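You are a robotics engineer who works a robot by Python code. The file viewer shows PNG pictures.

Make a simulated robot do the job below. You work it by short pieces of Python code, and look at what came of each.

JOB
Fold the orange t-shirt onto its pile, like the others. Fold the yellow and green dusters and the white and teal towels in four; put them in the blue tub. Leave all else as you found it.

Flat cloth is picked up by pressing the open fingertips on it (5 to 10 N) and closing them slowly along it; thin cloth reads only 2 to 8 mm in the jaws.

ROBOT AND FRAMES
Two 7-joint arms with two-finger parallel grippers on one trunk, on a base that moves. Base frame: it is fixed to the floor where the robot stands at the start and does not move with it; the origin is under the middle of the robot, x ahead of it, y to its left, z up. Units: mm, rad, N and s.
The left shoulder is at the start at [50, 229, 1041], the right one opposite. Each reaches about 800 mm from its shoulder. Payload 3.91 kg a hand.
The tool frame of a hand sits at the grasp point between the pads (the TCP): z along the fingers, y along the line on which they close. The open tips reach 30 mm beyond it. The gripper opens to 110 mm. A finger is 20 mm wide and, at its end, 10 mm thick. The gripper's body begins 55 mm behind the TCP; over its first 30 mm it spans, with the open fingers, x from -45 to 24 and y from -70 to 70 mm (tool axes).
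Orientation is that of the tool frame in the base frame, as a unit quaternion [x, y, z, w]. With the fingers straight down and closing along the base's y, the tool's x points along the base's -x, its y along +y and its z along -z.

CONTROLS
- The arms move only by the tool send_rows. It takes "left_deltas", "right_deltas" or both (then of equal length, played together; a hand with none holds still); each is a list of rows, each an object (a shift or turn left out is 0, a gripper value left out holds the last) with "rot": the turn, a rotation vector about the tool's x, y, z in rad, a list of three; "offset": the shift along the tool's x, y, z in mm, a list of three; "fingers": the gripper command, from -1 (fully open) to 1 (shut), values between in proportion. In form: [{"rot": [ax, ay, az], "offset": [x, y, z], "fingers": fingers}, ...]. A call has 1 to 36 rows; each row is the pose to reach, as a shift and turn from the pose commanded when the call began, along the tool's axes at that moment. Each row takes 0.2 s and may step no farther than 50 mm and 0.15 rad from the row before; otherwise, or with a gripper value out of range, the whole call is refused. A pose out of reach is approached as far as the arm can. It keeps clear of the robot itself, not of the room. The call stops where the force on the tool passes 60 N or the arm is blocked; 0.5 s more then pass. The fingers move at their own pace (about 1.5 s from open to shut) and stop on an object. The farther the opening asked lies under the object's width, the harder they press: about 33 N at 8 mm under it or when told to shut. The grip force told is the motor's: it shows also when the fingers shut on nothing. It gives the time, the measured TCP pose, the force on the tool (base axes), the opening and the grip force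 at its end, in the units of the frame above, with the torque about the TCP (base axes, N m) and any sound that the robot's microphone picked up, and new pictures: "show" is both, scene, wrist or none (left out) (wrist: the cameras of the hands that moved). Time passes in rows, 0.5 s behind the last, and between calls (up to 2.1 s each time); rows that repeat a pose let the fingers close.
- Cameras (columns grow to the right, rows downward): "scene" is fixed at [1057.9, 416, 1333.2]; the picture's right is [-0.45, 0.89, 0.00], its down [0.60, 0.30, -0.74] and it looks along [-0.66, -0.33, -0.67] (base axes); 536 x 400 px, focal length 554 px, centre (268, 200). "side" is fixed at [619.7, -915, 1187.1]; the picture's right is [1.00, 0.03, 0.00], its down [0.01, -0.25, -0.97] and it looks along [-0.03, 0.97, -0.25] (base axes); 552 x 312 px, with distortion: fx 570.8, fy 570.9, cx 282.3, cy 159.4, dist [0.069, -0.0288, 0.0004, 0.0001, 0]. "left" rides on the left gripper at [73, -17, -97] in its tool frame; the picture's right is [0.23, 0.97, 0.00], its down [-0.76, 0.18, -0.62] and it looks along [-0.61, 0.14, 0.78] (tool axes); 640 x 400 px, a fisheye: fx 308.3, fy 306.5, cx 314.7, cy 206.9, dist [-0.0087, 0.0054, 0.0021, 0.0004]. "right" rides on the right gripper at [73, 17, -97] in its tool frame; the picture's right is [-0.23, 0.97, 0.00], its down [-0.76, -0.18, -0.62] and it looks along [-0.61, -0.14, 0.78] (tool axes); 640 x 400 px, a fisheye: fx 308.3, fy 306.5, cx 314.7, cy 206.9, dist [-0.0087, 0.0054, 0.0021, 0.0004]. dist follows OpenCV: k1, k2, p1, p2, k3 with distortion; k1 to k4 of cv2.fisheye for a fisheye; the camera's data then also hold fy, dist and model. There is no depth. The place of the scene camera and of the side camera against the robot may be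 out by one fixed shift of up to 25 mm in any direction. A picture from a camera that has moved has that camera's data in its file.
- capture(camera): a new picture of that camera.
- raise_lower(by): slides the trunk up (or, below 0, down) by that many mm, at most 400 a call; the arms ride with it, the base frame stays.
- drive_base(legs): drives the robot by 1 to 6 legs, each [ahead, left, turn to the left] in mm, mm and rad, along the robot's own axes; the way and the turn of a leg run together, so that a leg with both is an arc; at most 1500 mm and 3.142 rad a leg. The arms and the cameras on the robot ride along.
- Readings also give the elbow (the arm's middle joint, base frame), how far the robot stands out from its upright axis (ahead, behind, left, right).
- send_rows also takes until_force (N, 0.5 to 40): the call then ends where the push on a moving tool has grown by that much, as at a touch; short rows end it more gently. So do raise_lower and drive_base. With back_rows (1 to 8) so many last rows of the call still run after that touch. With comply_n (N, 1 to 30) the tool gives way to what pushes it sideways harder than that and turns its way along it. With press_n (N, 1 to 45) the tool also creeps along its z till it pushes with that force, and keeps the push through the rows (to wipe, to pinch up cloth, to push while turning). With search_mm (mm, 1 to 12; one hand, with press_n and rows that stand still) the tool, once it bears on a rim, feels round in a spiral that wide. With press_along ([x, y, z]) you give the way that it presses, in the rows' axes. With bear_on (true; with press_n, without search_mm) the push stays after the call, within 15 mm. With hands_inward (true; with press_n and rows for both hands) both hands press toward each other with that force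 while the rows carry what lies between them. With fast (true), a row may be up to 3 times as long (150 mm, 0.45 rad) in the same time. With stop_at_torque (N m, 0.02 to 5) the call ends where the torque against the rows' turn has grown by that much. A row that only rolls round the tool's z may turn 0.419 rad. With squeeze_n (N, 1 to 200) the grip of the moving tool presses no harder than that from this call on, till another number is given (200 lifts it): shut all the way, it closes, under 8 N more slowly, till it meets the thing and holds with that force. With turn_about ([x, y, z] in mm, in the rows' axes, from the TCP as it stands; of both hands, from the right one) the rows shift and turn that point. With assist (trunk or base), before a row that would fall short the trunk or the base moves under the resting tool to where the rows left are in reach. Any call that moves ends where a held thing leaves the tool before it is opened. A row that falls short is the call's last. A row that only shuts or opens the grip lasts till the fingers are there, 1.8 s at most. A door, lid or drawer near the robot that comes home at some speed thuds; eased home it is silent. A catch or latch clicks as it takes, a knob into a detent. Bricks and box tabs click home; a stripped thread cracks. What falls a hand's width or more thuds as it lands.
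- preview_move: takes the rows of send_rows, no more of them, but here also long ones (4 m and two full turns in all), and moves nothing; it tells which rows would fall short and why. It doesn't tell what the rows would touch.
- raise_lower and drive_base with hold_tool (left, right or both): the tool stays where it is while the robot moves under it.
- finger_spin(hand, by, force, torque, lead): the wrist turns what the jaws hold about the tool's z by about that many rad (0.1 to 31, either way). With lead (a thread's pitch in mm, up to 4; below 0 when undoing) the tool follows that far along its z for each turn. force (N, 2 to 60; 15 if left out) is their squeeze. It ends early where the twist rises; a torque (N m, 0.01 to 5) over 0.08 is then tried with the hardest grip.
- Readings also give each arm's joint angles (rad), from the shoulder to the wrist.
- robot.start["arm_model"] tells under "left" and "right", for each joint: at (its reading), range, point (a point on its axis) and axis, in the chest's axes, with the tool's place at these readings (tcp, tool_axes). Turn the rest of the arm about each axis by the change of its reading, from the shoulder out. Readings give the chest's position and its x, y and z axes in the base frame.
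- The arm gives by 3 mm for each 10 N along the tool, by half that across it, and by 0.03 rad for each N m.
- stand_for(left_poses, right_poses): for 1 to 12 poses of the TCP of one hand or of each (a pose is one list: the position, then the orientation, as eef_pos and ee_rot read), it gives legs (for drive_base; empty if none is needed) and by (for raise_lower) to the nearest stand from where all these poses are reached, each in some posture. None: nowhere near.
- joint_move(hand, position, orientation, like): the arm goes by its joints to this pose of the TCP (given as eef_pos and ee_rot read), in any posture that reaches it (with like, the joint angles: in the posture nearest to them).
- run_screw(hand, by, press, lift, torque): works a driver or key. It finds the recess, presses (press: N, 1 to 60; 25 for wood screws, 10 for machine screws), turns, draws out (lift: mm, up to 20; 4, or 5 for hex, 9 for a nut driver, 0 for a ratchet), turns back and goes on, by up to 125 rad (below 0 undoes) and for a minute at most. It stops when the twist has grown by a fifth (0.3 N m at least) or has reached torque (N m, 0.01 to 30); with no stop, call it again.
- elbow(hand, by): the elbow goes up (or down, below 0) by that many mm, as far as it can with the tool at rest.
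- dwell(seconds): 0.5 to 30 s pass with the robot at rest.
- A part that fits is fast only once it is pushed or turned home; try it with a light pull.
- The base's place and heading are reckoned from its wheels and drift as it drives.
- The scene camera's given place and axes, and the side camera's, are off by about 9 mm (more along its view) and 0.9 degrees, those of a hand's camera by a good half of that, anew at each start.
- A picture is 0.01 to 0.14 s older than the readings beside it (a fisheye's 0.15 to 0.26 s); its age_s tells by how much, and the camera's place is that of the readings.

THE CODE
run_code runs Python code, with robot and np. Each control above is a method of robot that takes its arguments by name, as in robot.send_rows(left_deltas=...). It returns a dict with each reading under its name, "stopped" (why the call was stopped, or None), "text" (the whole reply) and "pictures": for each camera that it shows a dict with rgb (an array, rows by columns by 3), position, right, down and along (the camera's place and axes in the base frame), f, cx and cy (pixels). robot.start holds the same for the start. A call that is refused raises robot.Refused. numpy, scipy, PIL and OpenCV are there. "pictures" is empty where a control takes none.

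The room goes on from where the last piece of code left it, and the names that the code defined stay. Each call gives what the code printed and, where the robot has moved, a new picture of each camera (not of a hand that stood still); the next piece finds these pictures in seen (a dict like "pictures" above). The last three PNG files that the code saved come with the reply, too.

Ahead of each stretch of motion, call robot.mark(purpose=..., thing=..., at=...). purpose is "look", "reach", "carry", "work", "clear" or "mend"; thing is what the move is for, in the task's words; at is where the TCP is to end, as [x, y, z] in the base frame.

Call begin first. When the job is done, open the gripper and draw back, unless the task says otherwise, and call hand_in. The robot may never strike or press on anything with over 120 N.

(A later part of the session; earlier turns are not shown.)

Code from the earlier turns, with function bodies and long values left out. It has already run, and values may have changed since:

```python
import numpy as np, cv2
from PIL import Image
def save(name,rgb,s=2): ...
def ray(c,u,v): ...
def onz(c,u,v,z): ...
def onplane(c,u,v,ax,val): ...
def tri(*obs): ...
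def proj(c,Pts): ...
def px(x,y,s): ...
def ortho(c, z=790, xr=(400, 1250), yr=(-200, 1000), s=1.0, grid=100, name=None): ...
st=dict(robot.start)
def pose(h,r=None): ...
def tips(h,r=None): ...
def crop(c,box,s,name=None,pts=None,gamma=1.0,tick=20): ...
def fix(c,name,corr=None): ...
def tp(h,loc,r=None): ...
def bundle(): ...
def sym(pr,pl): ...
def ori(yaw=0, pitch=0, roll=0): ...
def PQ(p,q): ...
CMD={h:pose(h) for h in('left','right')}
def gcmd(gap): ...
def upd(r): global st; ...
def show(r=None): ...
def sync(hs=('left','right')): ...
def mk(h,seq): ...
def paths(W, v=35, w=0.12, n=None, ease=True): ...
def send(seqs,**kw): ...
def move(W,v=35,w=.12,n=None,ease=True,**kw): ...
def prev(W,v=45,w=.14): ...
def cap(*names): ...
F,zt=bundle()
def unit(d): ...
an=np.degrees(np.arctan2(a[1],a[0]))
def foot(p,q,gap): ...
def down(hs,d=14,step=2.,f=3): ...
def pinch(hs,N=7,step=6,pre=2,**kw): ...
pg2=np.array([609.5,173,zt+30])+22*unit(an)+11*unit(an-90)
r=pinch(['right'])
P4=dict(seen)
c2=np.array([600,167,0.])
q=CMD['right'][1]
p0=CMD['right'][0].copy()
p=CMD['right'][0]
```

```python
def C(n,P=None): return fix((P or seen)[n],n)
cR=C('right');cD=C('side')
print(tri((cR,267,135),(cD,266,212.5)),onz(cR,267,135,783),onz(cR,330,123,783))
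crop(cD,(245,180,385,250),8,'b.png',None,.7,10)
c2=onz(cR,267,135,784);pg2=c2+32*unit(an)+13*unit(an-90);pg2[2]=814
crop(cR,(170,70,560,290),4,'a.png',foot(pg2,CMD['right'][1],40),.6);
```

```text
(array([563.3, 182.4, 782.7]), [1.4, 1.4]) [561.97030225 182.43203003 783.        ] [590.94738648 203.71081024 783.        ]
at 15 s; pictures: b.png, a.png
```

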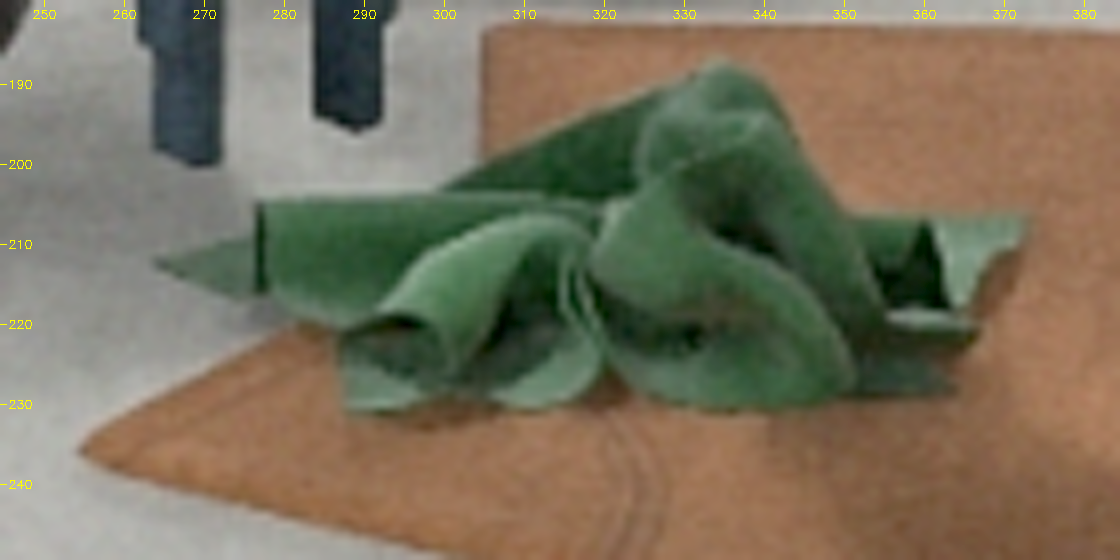

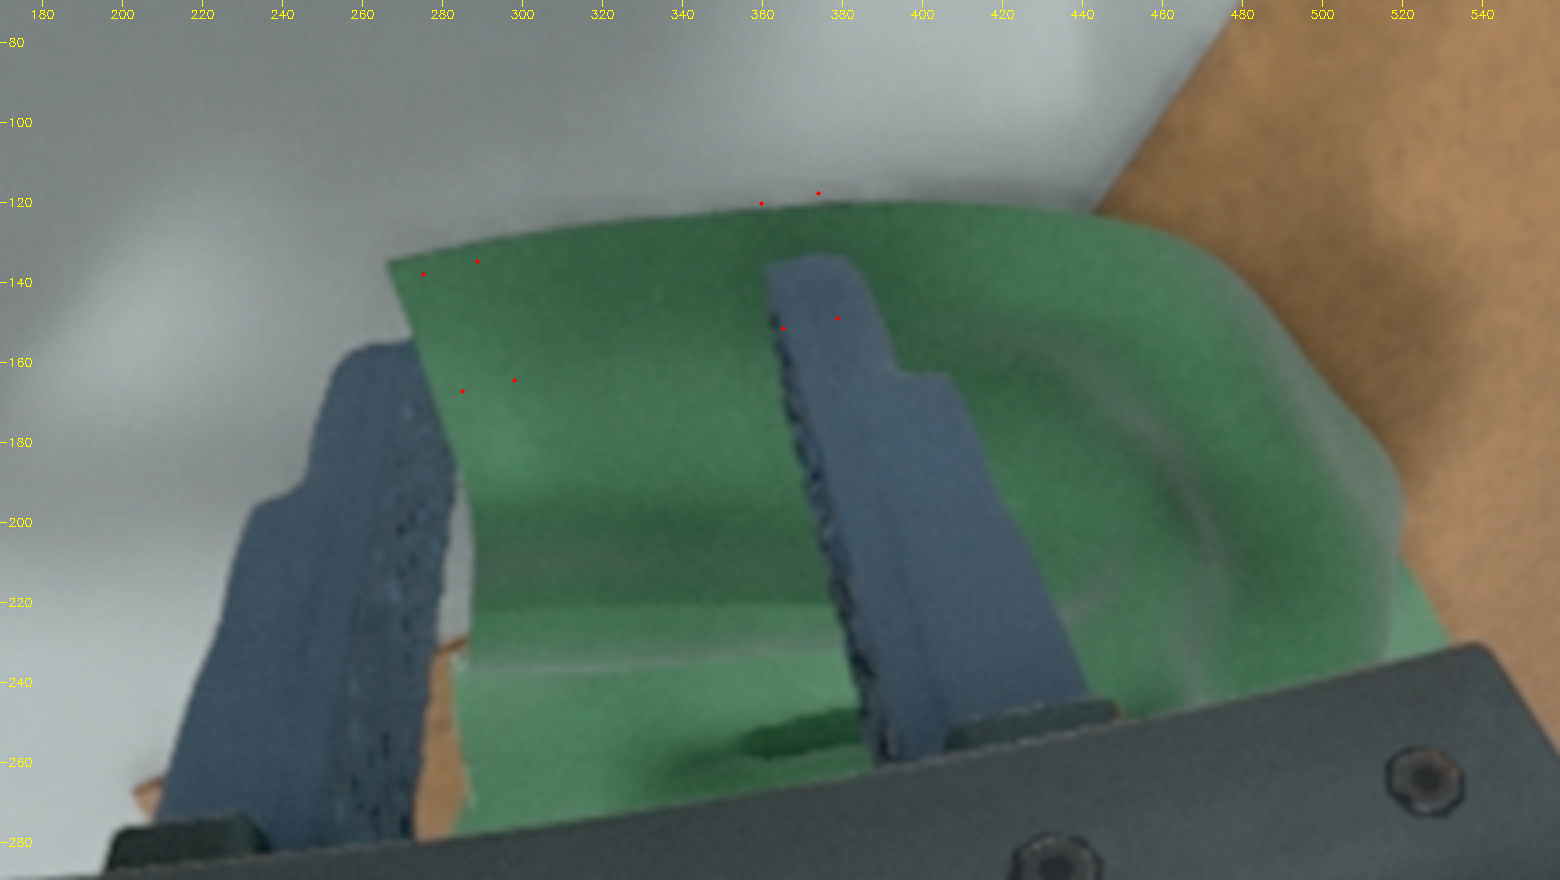

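```python
pg2=c2+32*unit(an)+16*unit(an-90);pg2[2]=814
robot.mark(purpose='reach',thing='green duster',at=list(map(float,pg2)))
move({'right':[(pg2+[0,0,14],ori(an-90),None),(pg2+[0,0,1],None,None)]},v=12)
r=pinch(['right'],N=8,pre=3);show();print(r['right_wrist_torque'],r['right_ee_rot'])
```

```text
t 24.4 stopped: None
left [799.8 320.6 930.6] F [-0.2, -0.1, -0.2] gap 54.7 gf 0.0 elb [ 605.  548. 1096.] q [ 1.77  0.57 -1.62  1.5   1.74 -1.64  1.21]
right [597.1 191.3 814.1] F [1.1, -0.7, 10.0] gap 7.0 gf 6.7 elb [ 648. -102. 1048.] q [ 1.6   0.2  -1.72  2.01 -1.61  1.42 -0.42]
[-0.06, -0.04, 0.0] [0.439, 0.898, 0.002, 0.0]
at 24 s; pictures: scene, right, side
```

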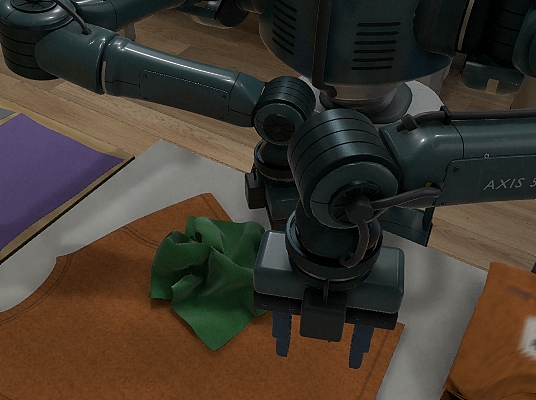

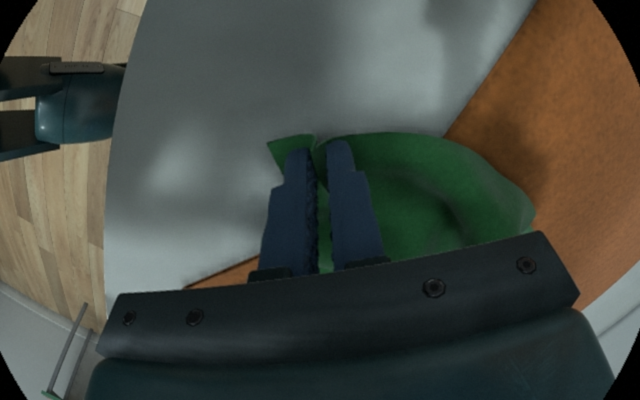

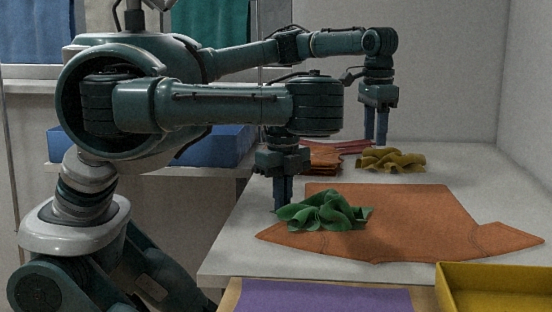

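```python
print(r['text'])
x=robot.capture(camera='right');print(x['text'])
crop(x['pictures']['right'],(240,100,420,230),8,'a.png',None,.5);
cS=C('scene');cD=C('side')
crop(cS,(130,195,300,370),6,'b.png',None,.6);crop(cD,(245,170,385,250),8,'c.png',None,.7,10);
```

```text
t: 24.4
left_eef_pos: [799.8, 320.6, 930.6]
left_ee_rot: [-0.138, 0.99, 0.0, 0.0]
left_contact_force: [-0.2, -0.1, -0.2]
left_mean force: [-0.12, 0.12, -0.15]
left_wrist_torque: [0.01, -0.02, 0.0]
left_finger_gap: 54.7
left_grip_force: 0.0
left_joint angles: [1.77, 0.571, -1.618, 1.499, 1.735, -1.644, 1.206]
left_elbow: [605.0, 547.9, 1096.1]
right_eef_pos: [597.1, 191.3, 814.1]
right_ee_rot: [0.439, 0.898, 0.002, 0.0]
right_contact_force: [1.1, -0.7, 10.0]
right_mean force: [1.01, 0.09, 7.87]
right_wrist_torque: [-0.06, -0.04, 0.0]
right_finger_gap: 7.0
right_grip_force: 6.7
right_joint angles: [1.595, 0.199, -1.723, 2.007, -1.613, 1.424, -0.421]
right_elbow: [647.9, -102.0, 1048.1]
right joints allow a turn about the tool's z of: [3.491, -2.443]
trunk travel left (down, up): [-263.0, 240.0]
robot x, y, heading: [288.7, 166.2, 0.001]
stands out: [560.0, 300.0, 440.0, 330.0]
chest position: [289.7, 167.7, 1043.0]
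chest axes: [[1.0, 0.0029, 0.0003], [-0.0029, 1.0, 0.0001], [-0.0003, -0.0001, 1.0]]
taken
at 24 s; pictures: a.png, b.png, c.png
```

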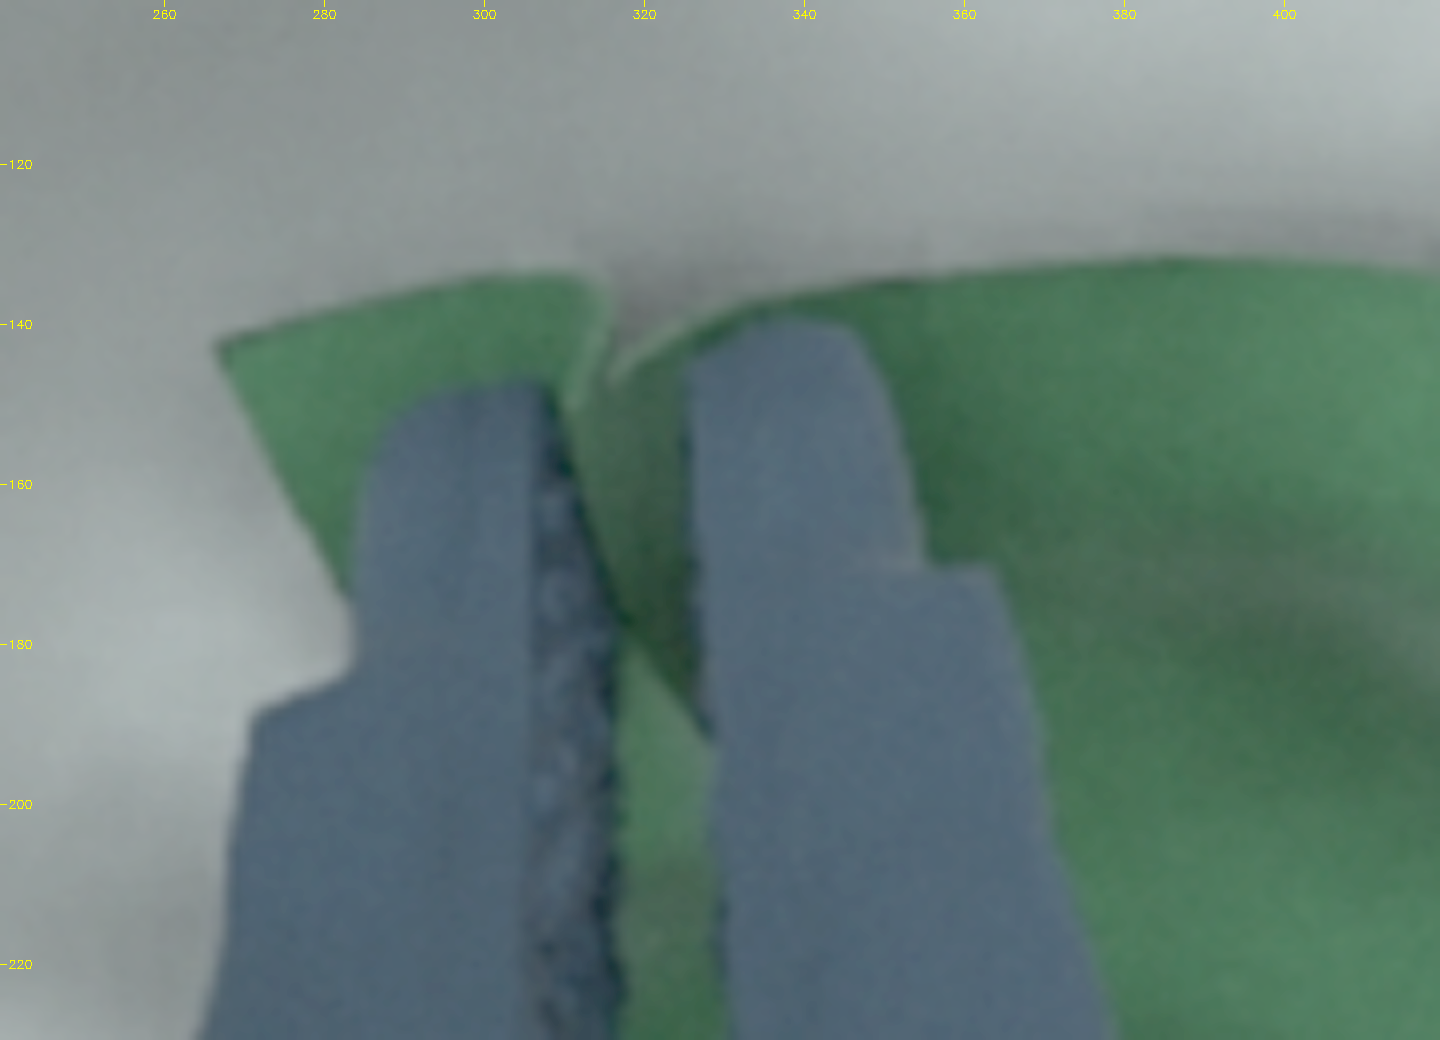

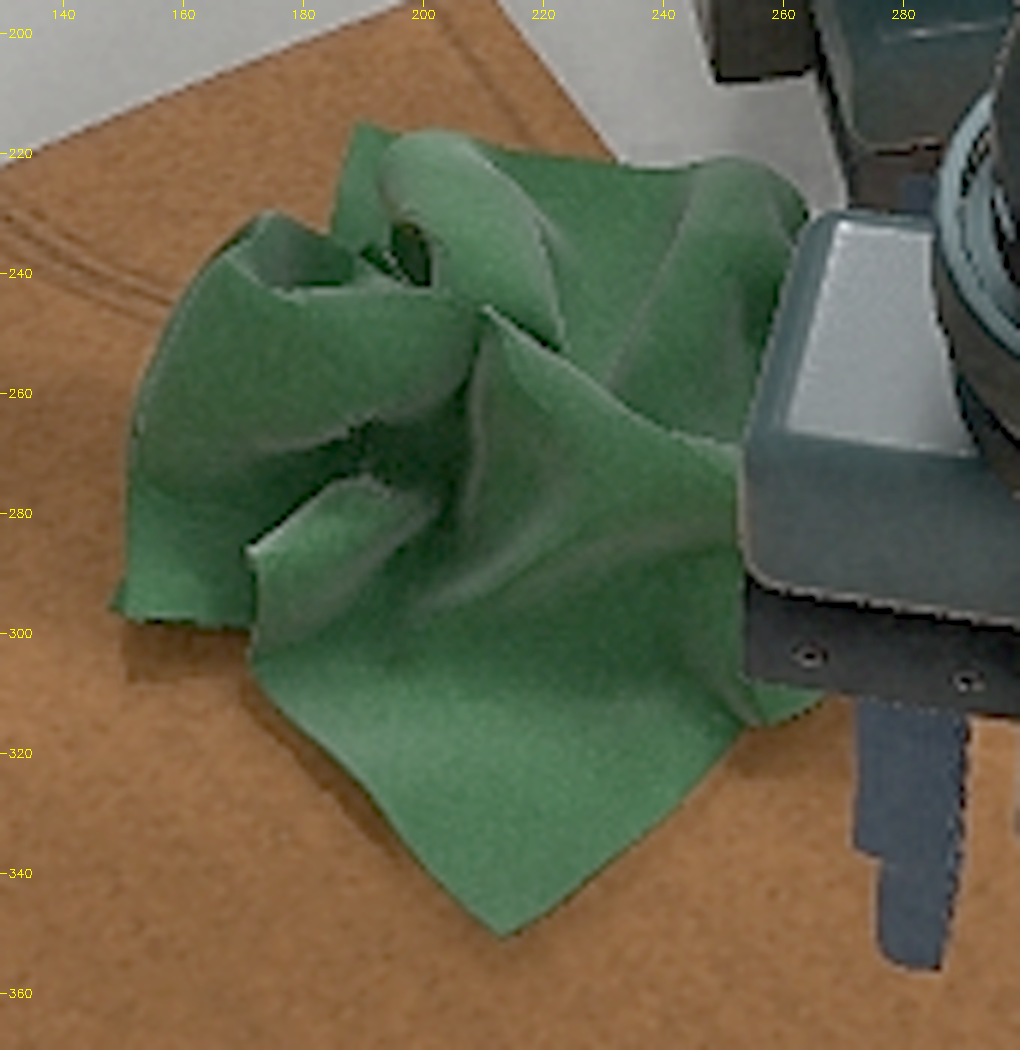

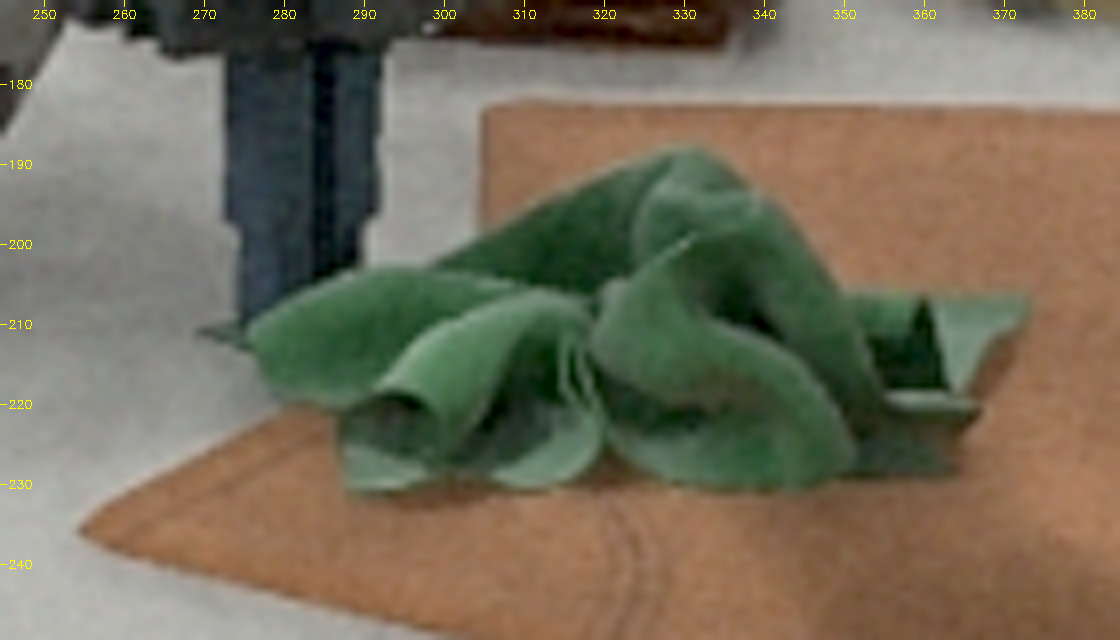

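```python
q=CMD['right'][1]
W={'right':[([605,188,860],q,1.),([660,140,1000],q,1.),([680,120,1130],q,1.)],
   'left':[([795,335,945],ori(0,5),gcmd(55)),([760,400,1000],ori(-45,25),gcmd(60)),([700,390,1050],ori(-90,45),gcmd(60))]}
prev(W)
```

```text
16 rows: every row is in reach
at 24 s; pictures: scene, side
```

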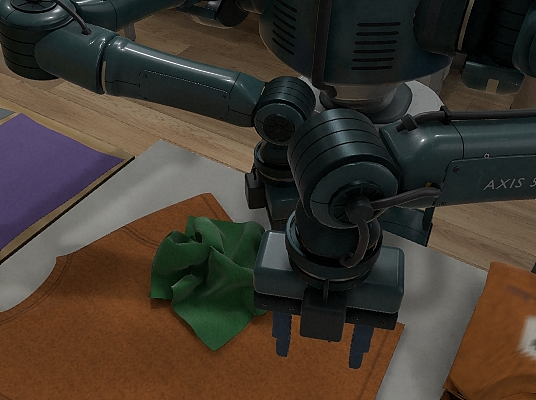

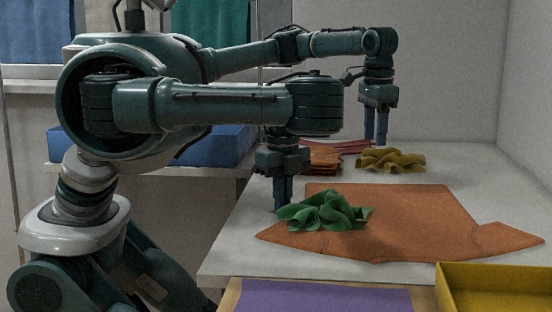

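```python
robot.mark(purpose='carry',thing='green duster',at=[680,120,1130])
move(W,v=28,w=.12);show()
```

```text
t 28.5 stopped: None
left [ 700.4  390.7 1051.3] F [-0.1, -0.4, -0.7] gap 60.8 gf 0.0 elb [ 472.  677. 1062.] q [ 1.66  1.18 -1.22  1.81  2.31 -1.46 -0.82]
right [ 679.2  119.2 1128.9] F [0.1, 0.1, -0.5] gap 2.2 gf 33.0 elb [ 573. -147. 1230.] q [ 2.25  0.35 -1.57  1.5  -0.93  1.83 -0.99]
at 28 s; pictures: scene, right, left, side
```

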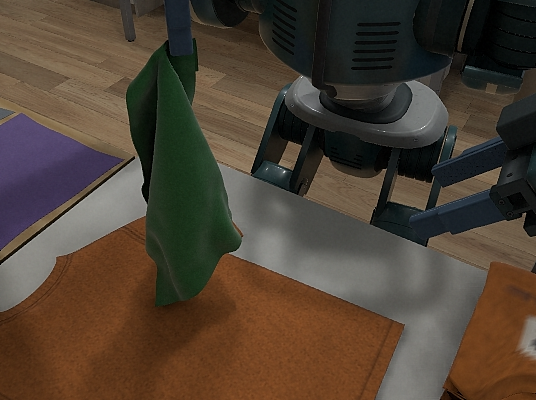

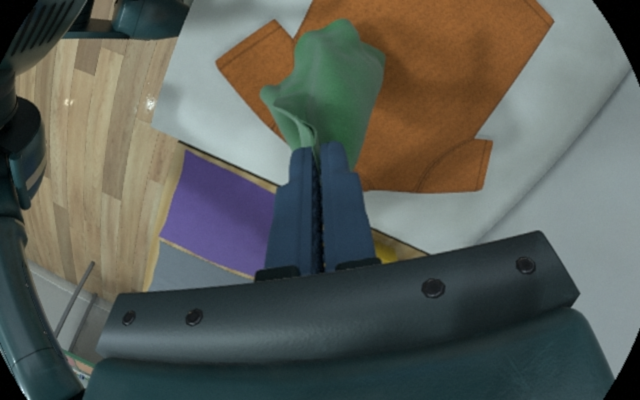

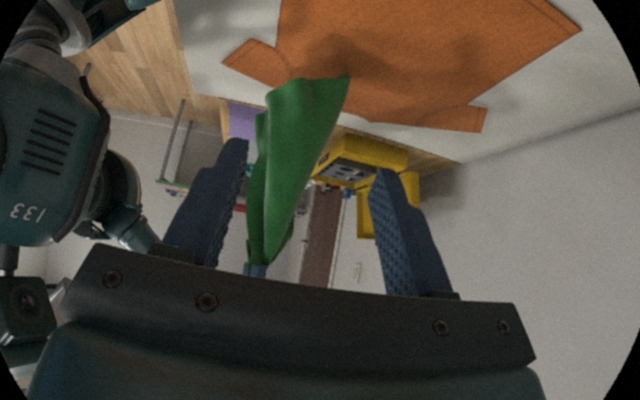

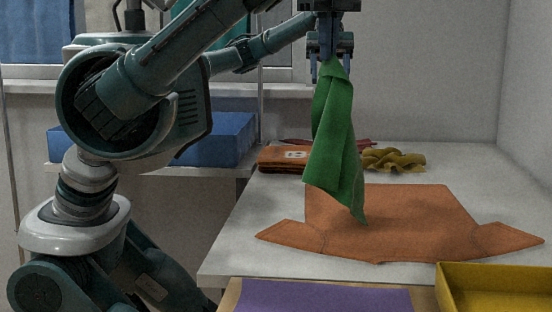

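```python
P5=cap('scene','side','left','right')
a=crop(P5['scene'],(110,30,270,320),4,None,None,.55);b=crop(P5['side'],(285,45,385,235),6,None,None,.55,10)
def hs(*ims):
    H=max(i.shape[0] for i in ims);return np.hstack([np.pad(i,((0,H-i.shape[0]),(0,4),(0,0))) for i in ims])
Image.fromarray(hs(a,b)).save('a.png')
a=crop(P5['left'],(225,60,365,280),5,None,None,.55);b=crop(P5['right'],(245,5,400,180),5,None,None,.7)
Image.fromarray(hs(a,b)).save('b.png')
```

```text
at 31 s; pictures: a.png, b.png
```

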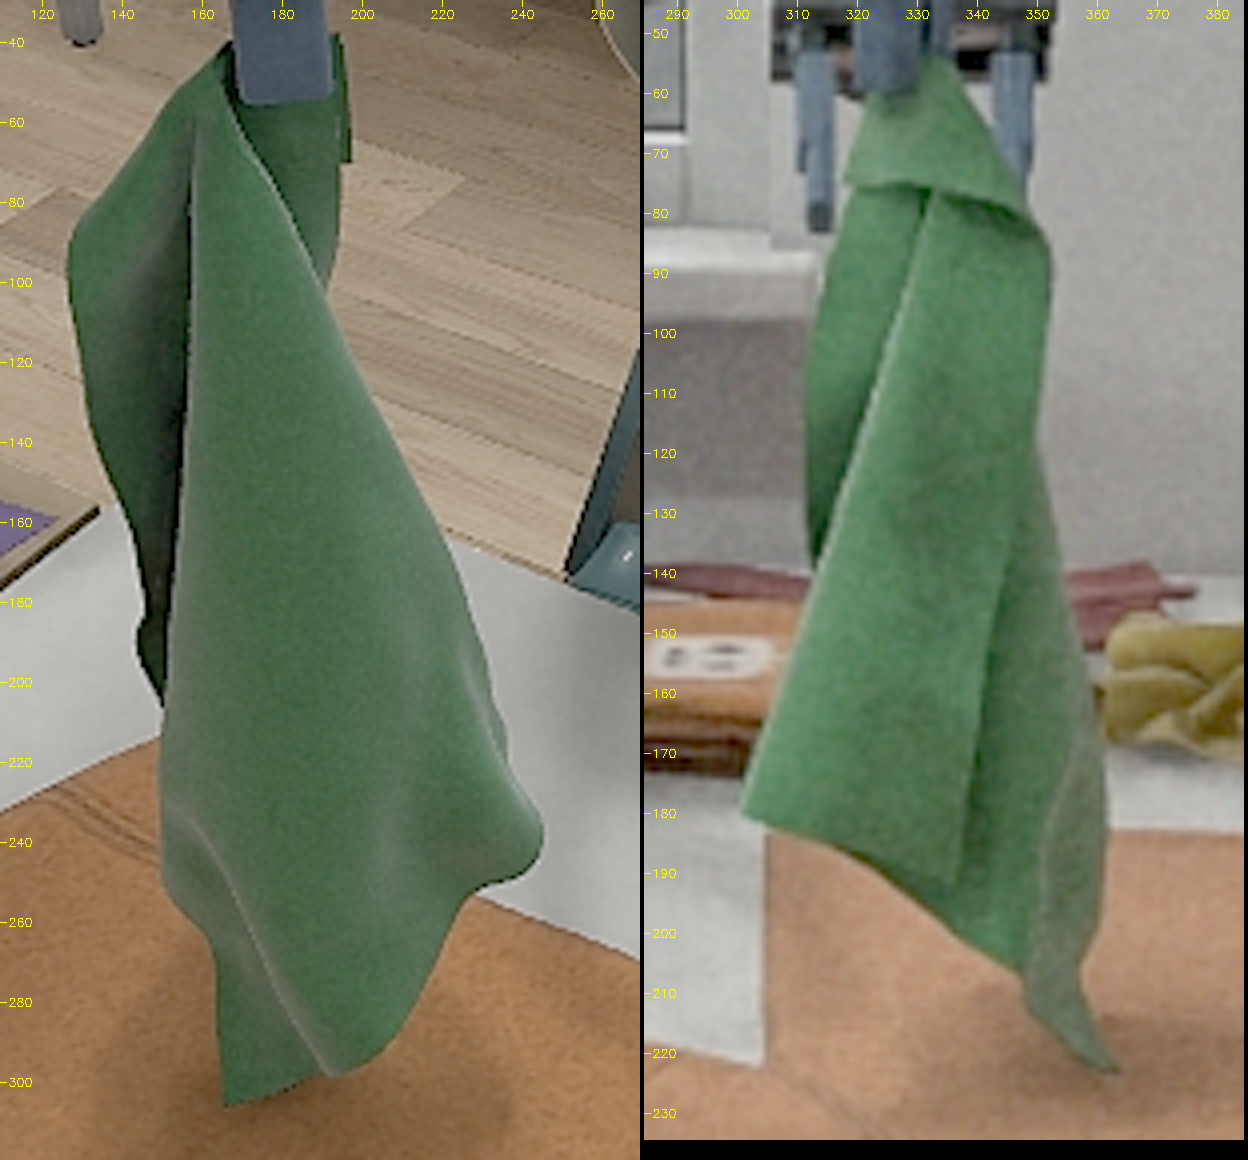

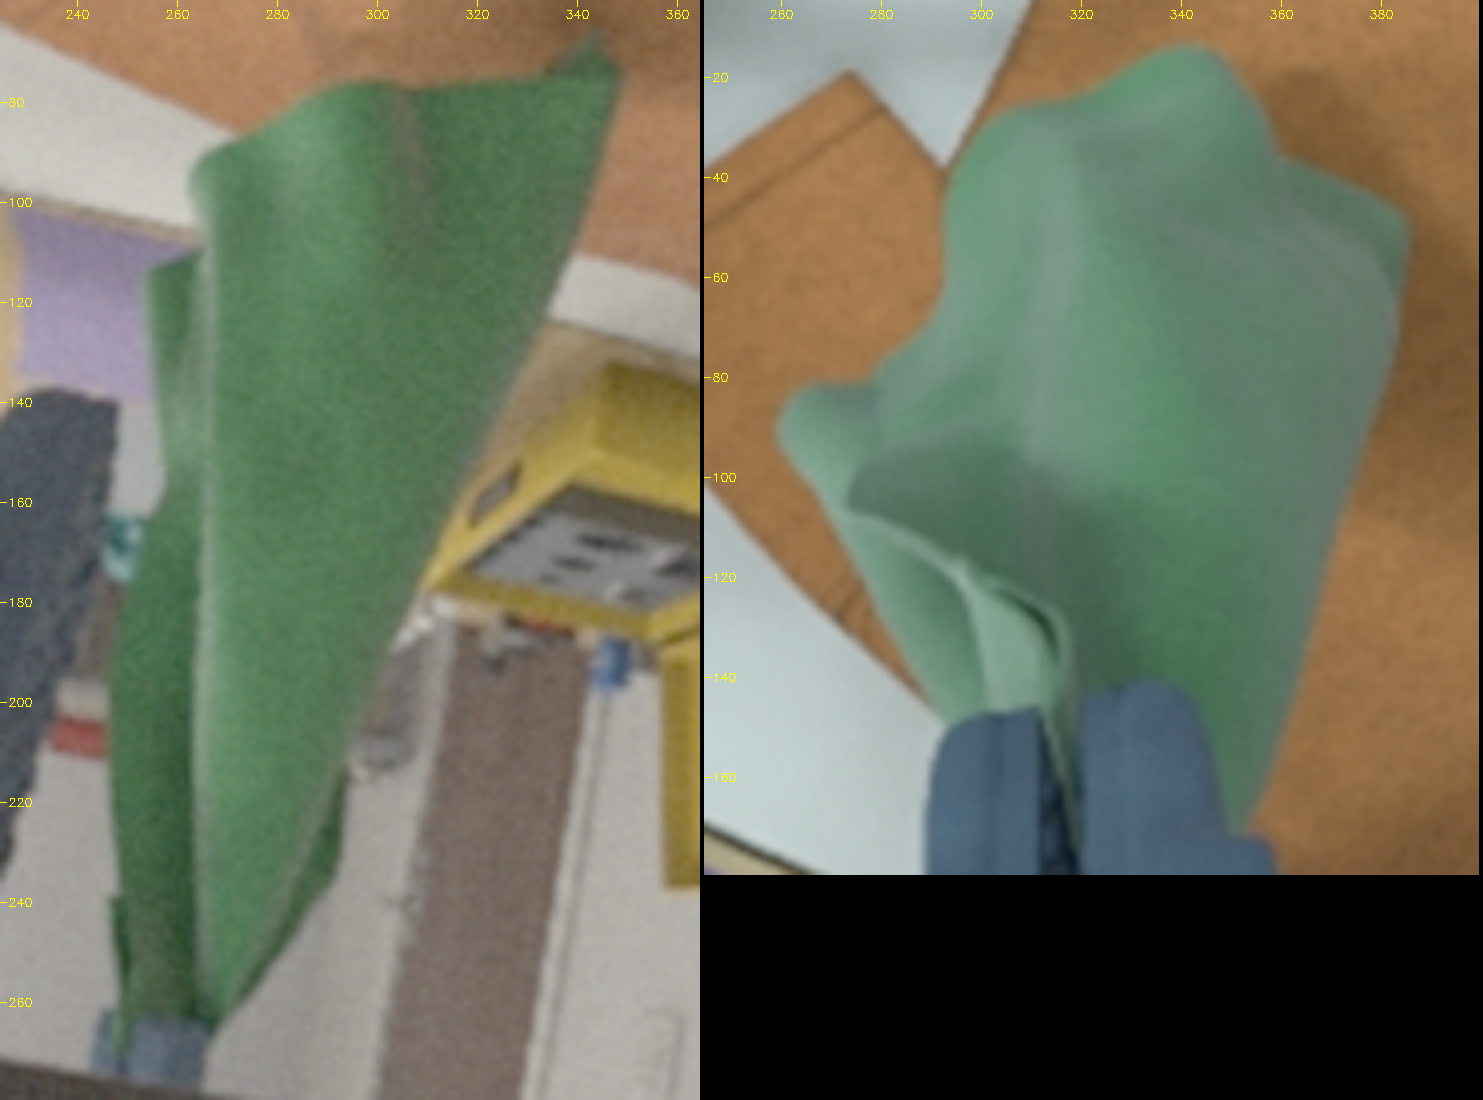

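```python
cS,cD,cL=C('scene',P5),C('side',P5),C('left',P5)
print('g1',tri((cD,336,191),(cS,144,186)),tri((cD,336,191),(cS,150,205)))
print('lobe',tri((cD,301,181),(cL,254,114)))
print('g4',tri((cD,363,223),(cS,165.5,306),(cL,345,65)))
print('g2',tri((cD,318,75),(cS,197,70),(cL,246.5,239)))
W={'right':[([680,120,1165],ori(40),1.)],'left':[([720,310,970],ori(-90,75),gcmd(40))]}
prev(W)
```

```text
g1 (array([685.4,  35.6, 884.7]), [12.5, 12.5]) (array([692.8,  53.5, 874.4]), [5.2, 5.2])
lobe (array([634.3,  72.5, 884. ]), [0.4, 0.4])
g4 (array([754.8, 111.6, 787.7]), [0.9, 1.1, 1.3])
g2 (array([ 664.2,  126. , 1069.5]), [0.7, 1.7, 2.0])
13 rows: every row is in reach
at 33 s; pictures: scene, side
```

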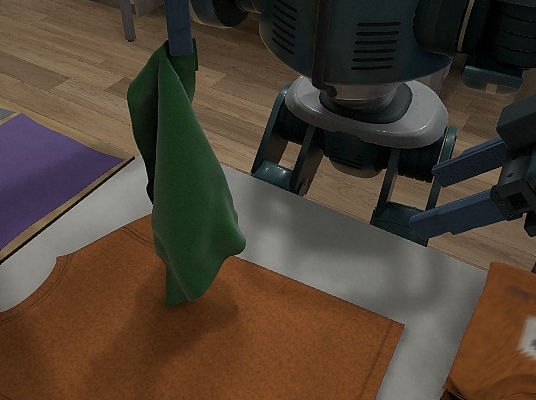

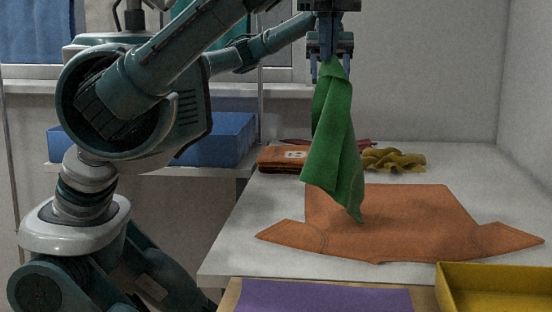

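```python
robot.mark(purpose='reach',thing='green duster',at=[720,310,970])
W={'right':[([680,120,1155],ori(-35),1.),([680,120,1165],ori(40),1.)],'left':[([705,370,1030],ori(-90,52),gcmd(55)),([720,310,970],ori(-90,75),gcmd(40))]}
move(W,v=25,w=.1);show()
```

```text
t 36.7 stopped: None
left [720.1 311.  970.3] F [-0.2, -0.8, -0.8] gap 40.3 gf 0.1 elb [478. 671. 997.] q [ 1.2   1.14 -1.19  1.87  2.61 -0.94 -1.26]
right [ 679.8  119.2 1163.7] F [0.2, 0.0, 0.0] gap 2.2 gf 33.2 elb [ 561. -136. 1249.] q [ 2.33  0.31 -1.59  1.39 -0.88  1.89 -2.65]
at 37 s; pictures: scene, right, left, side
```

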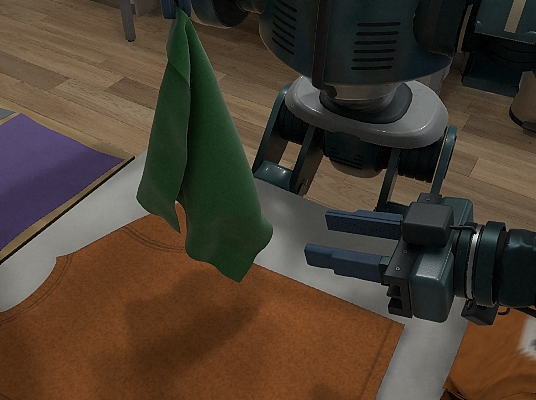

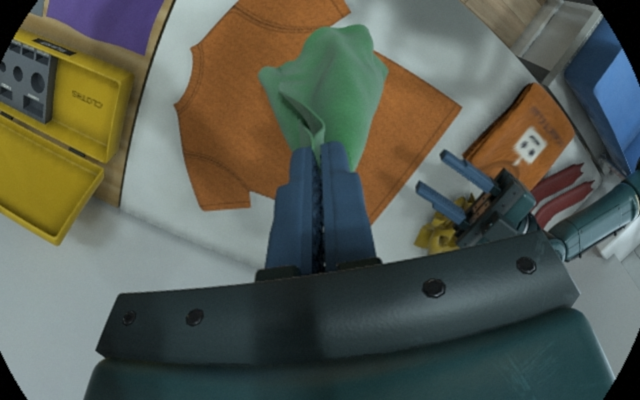

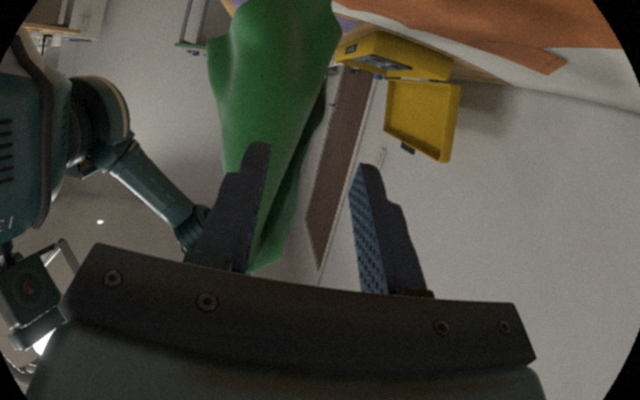

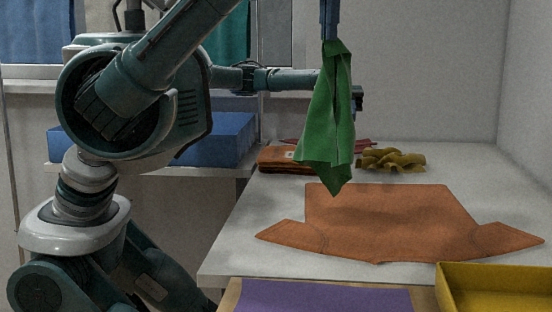

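```python
P5=cap('scene','side','left','right')
a=crop(P5['scene'],(125,0,285,290),4,None,None,.5);b=crop(P5['side'],(280,25,380,205),6.4,None,None,.55,10)
Image.fromarray(hs(a,b)).save('a.png')
a=crop(P5['left'],(195,0,365,280),4,None,None,.5);b=crop(P5['right'],(245,5,400,180),5,None,None,.7)
Image.fromarray(hs(a,b)).save('b.png')
```

```text
at 38 s; pictures: a.png, b.png
```

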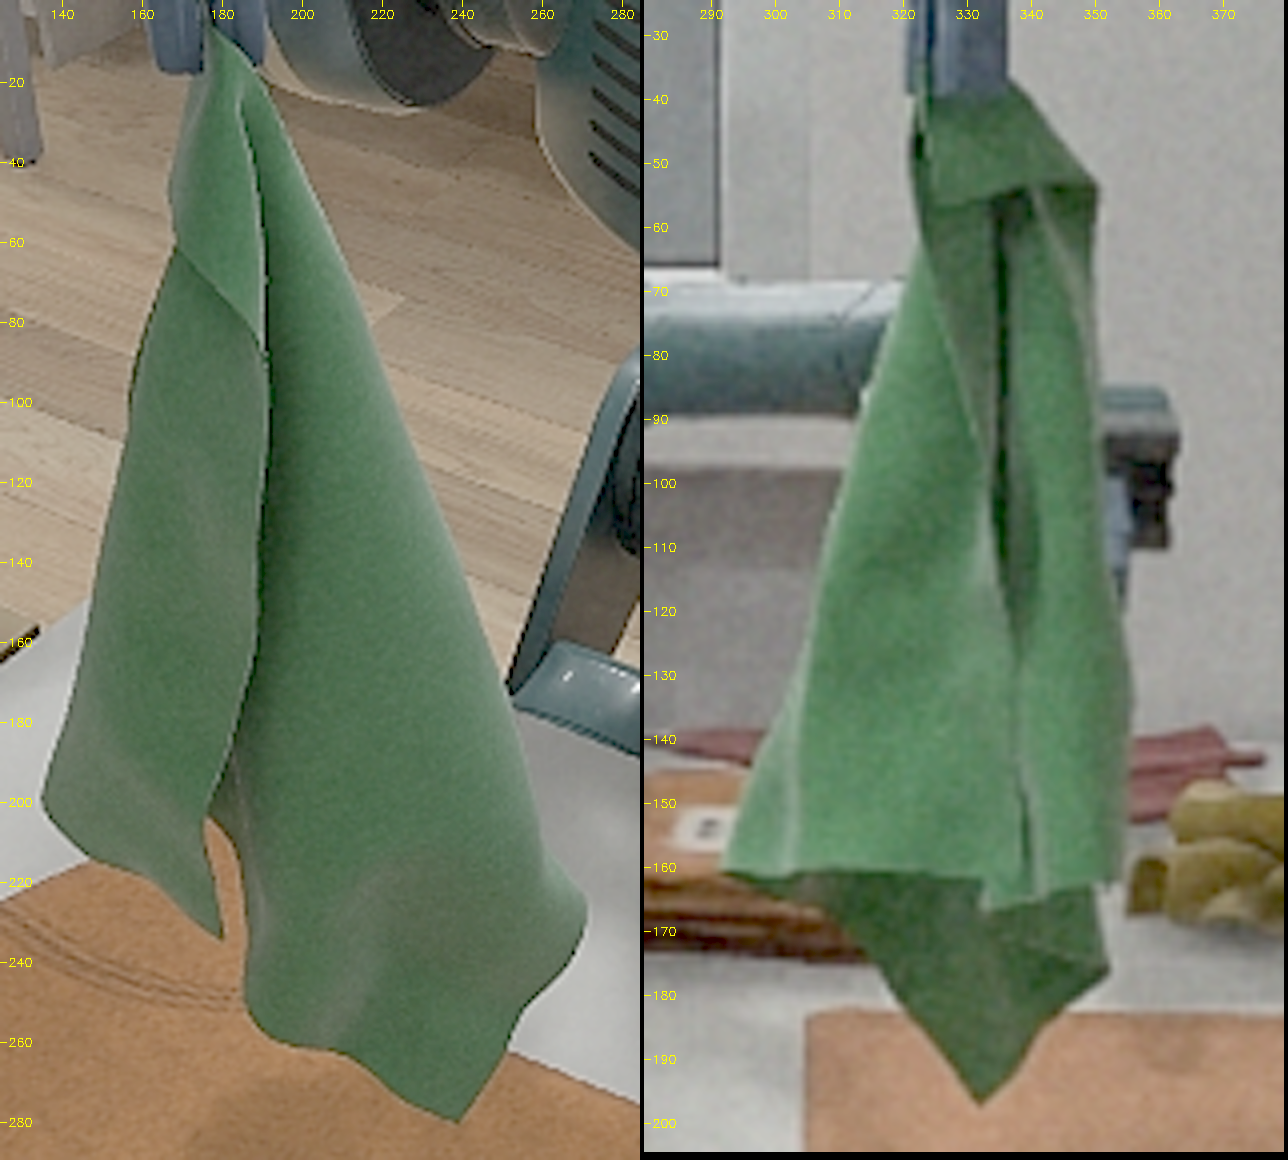

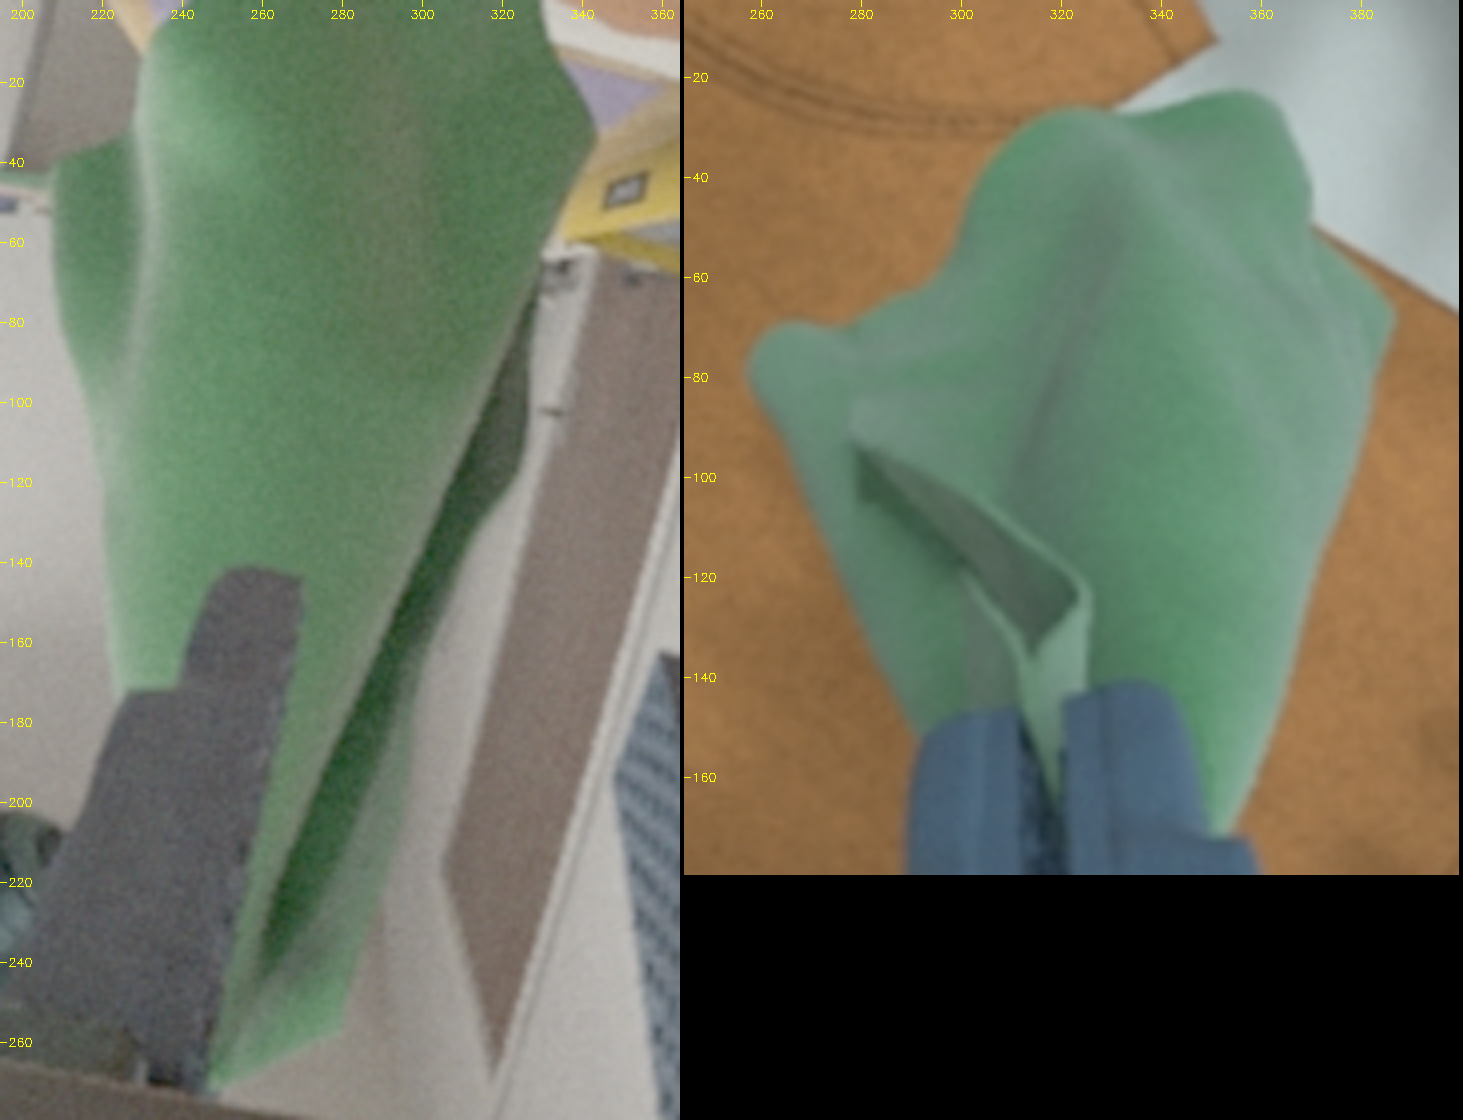

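```python
cS,cD,cL,cR=[C(n,P5) for n in('scene','side','left','right')]
for d in((332.5,167),(353,163),(352,176),(340,163)): print(d,tri((cS,180,234),(cD,*d)))
print('lobe',tri((cS,134.5,200),(cD,353,163)),tri((cS,134.5,200),(cD,332.5,167)),tri((cS,134.5,200),(cR,258,76)))
print('g4',tri((cS,239,280),(cD,332,197)))
print('lobe2',tri((cS,187,252),(cD,352,176),(cL,344,35)))
print('top',tri((cS,168,61),(cD,350.5,54)),tri((cS,190,85),(cD,350.5,54)))
print('lobe3',tri((cD,291,161),(cL,208,42)),tri((cD,291,161),(cR,360,25)))
o,d=ray(cS,180,234)
pts=np.array([o+d*t for t in range(560,760,20)]);print(np.c_[pts,proj(cD,pts),proj(cL,pts),proj(cR,pts)].round())
```

```text
(332.5, 167) (array([706.2, 120.9, 889.5]), [13.6, 13.6])
(353, 163) (array([733.8, 131. , 902.8]), [0.5, 0.5])
(352, 176) (array([726.3, 119.5, 883.7]), [6.4, 6.4])
(340, 163) (array([717.5, 126.8, 898. ]), [9.8, 9.8])
lobe (array([726.5,  67.3, 920.3]), [1.0, 1.0]) (array([700.3,  55. , 908.5]), [12.1, 12.1]) (array([721. ,  62.5, 914.9]), [0.4, 0.4])
g4 (array([699.4, 183.2, 816.7]), [0.1, 0.1])
lobe2 (array([733.9, 137.5, 873.8]), [2.5, 1.0, 3.3])
top (array([ 723.2,  136.5, 1107.2]), [0.8, 0.8]) (array([ 729.5,  164.5, 1100.7]), [4.8, 4.8])
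lobe3 (array([616.7, 143.4, 901.9]), [1.0, 1.0]) (array([616.6, 137.8, 904.1]), [0.6, 0.6])
[[763. 156. 942. 368. 140. 358. 117. 314. 147.]
 [752. 147. 928. 362. 148. 349.  98. 312. 131.]
 [742. 138. 914. 357. 157. 339.  80. 309. 116.]
 [731. 129. 899. 351. 165. 330.  63. 307. 102.]
 [720. 120. 885. 346. 173. 322.  47. 305.  88.]
 [709. 111. 871. 340. 182. 313.  32. 303.  75.]
 [698. 102. 857. 334. 190. 305.  19. 301.  62.]
 [687.  93. 843. 329. 199. 298.   6. 299.  51.]
 [676.  84. 829. 323. 208. 291.  -6. 297.  40.]
 [665.  75. 814. 317. 217. 284. -16. 296.  29.]]
at 38 s; pictures: none, as the robot has not moved
```

```python
def match(cA,ptsA,cB,poly):
    poly=np.array(poly,float);dense=np.vstack([np.linspace(poly[i],poly[i+1],25) for i in range(len(poly)-1)]);out=[]
    for a in ptsA:
        b=min((tri((cA,*a),(cB,*q)) for q in dense),key=lambda x:x[1][0]);out.append(b)
    return out
eS=[(190,85),(192,105),(189.5,140),(188,160),(183,185),(176,205),(178,220)]
for a,b in zip(match(cS,eS,cL,[(280,256),(293,200),(300,160),(312,130),(324,118),(327,95),(328,72),(330,60)]),match(cS,eS,cD,[(350.5,54),(350,80),(351,100),(353,120),(355.5,135),(355,150),(353,163)])): print(a,b)
print('ridge')
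for uv in((344,35),(330,62),(315,100),(297,140),(279,180)):
    print(uv,[onplane(cL,*uv,1,y).round() for y in(135,155)])
crop(P5['left'],(270,0,360,160),8,'a.png',None,.45,10);
```

```text
(array([ 722.5,  156.5, 1089.5]), [0.3, 0.3]) (array([ 726.2,  159.5, 1092.7]), [0.2, 0.2])
(array([ 722.9,  156.8, 1069.6]), [0.2, 0.2]) (array([ 726.4,  159.6, 1072.7]), [0.1, 0.1])
(array([ 723.9,  150.8, 1030.1]), [0.0, 0.0]) (array([ 727.9,  153.8, 1033.9]), [0.1, 0.1])
(array([ 723.2,  146. , 1004.3]), [0.2, 0.2]) (array([ 730. ,  151. , 1010.6]), [0.0, 0.0])
(array([726.9, 138.8, 971.9]), [0.0, 0.0]) (array([733.8, 144.2, 979.5]), [0.1, 0.1])
(array([736.3, 133.7, 949.8]), [0.1, 0.1]) (array([737.6, 134.8, 951.4]), [0.0, 0.0])
(array([733.6, 131.4, 924.9]), [0.1, 0.1]) (array([737.5, 134.5, 929.6]), [0.0, 0.0])
ridge
(344, 35) [array([736., 135., 871.]), array([734., 155., 874.])]
(330, 62) [array([730., 135., 899.]), array([728., 155., 901.])]
(315, 100) [array([724., 135., 938.]), array([723., 155., 937.])]
(297, 140) [array([716., 135., 979.]), array([715., 155., 975.])]
(279, 180) [array([ 707.,  135., 1022.]), array([ 707.,  155., 1015.])]
at 38 s; pictures: a.png
```

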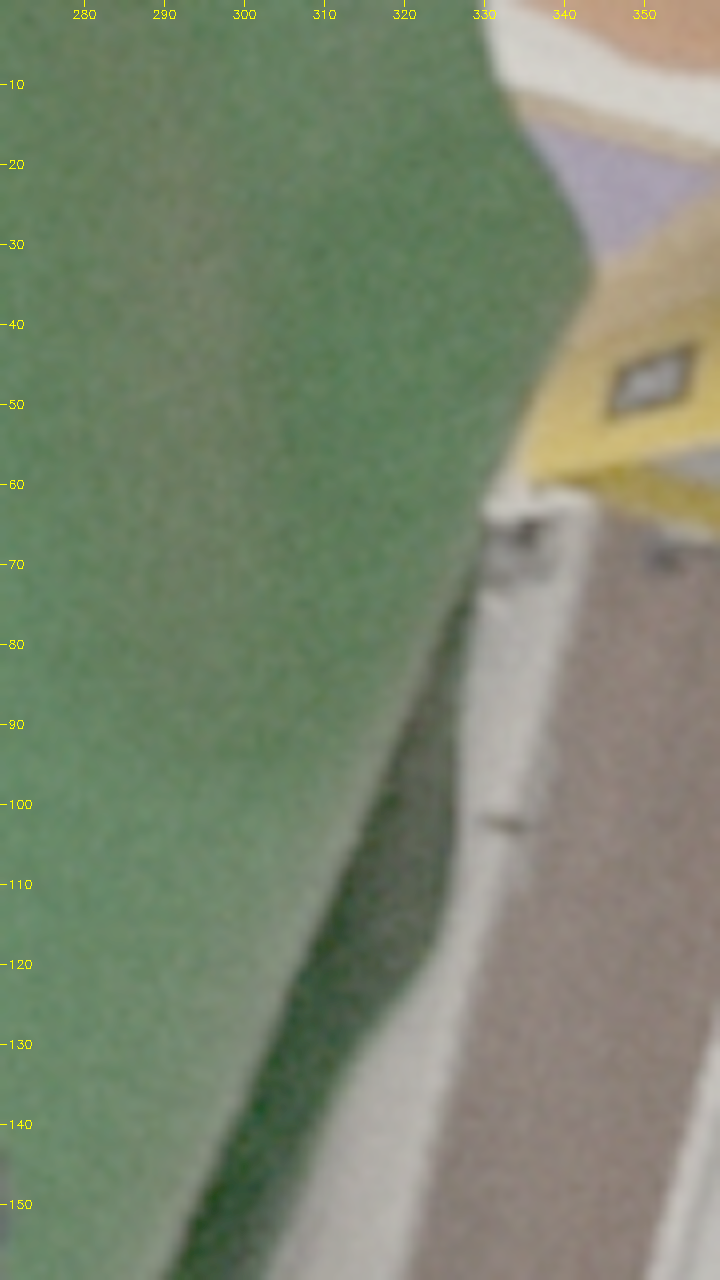

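```python
qL=ori(-102,78);dL=qL.apply([0,0,1])
def tcp_for(tip,q): return np.array(tip,float)-30*q.apply([0,0,1])
tip=np.array([744,168,966.])
robot.mark(purpose='reach',thing='green duster',at=list(map(float,tcp_for(tip,qL))))
move({'left':[(tcp_for(tip+[6,55,6],qL),qL,gcmd(28)),(tcp_for(tip,qL),qL,gcmd(28))]},v=22);show()
P6=cap('scene','side','left')
a=crop(C('scene',P6),(125,90,305,290),4.5,None,tips('left'),.5);b=crop(P6['left'],(220,30,400,230),4.5,None,None,.45)
Image.fromarray(hs(a,b)).save('a.png')
```

```text
t 39.5 stopped: None
left [749.6 197.  972.8] F [-0.2, -0.8, -0.9] gap 28.2 gf 0.1 elb [573. 580. 951.] q [ 1.16  0.68 -1.08  1.62  2.44 -1.05 -1.18]
right [ 679.5  119.2 1164. ] F [0.2, -0.2, -0.2] gap 2.2 gf 33.4 elb [ 561. -136. 1249.] q [ 2.33  0.31 -1.59  1.39 -0.88  1.89 -2.65]
at 39 s; pictures: scene, left, side, a.png
```

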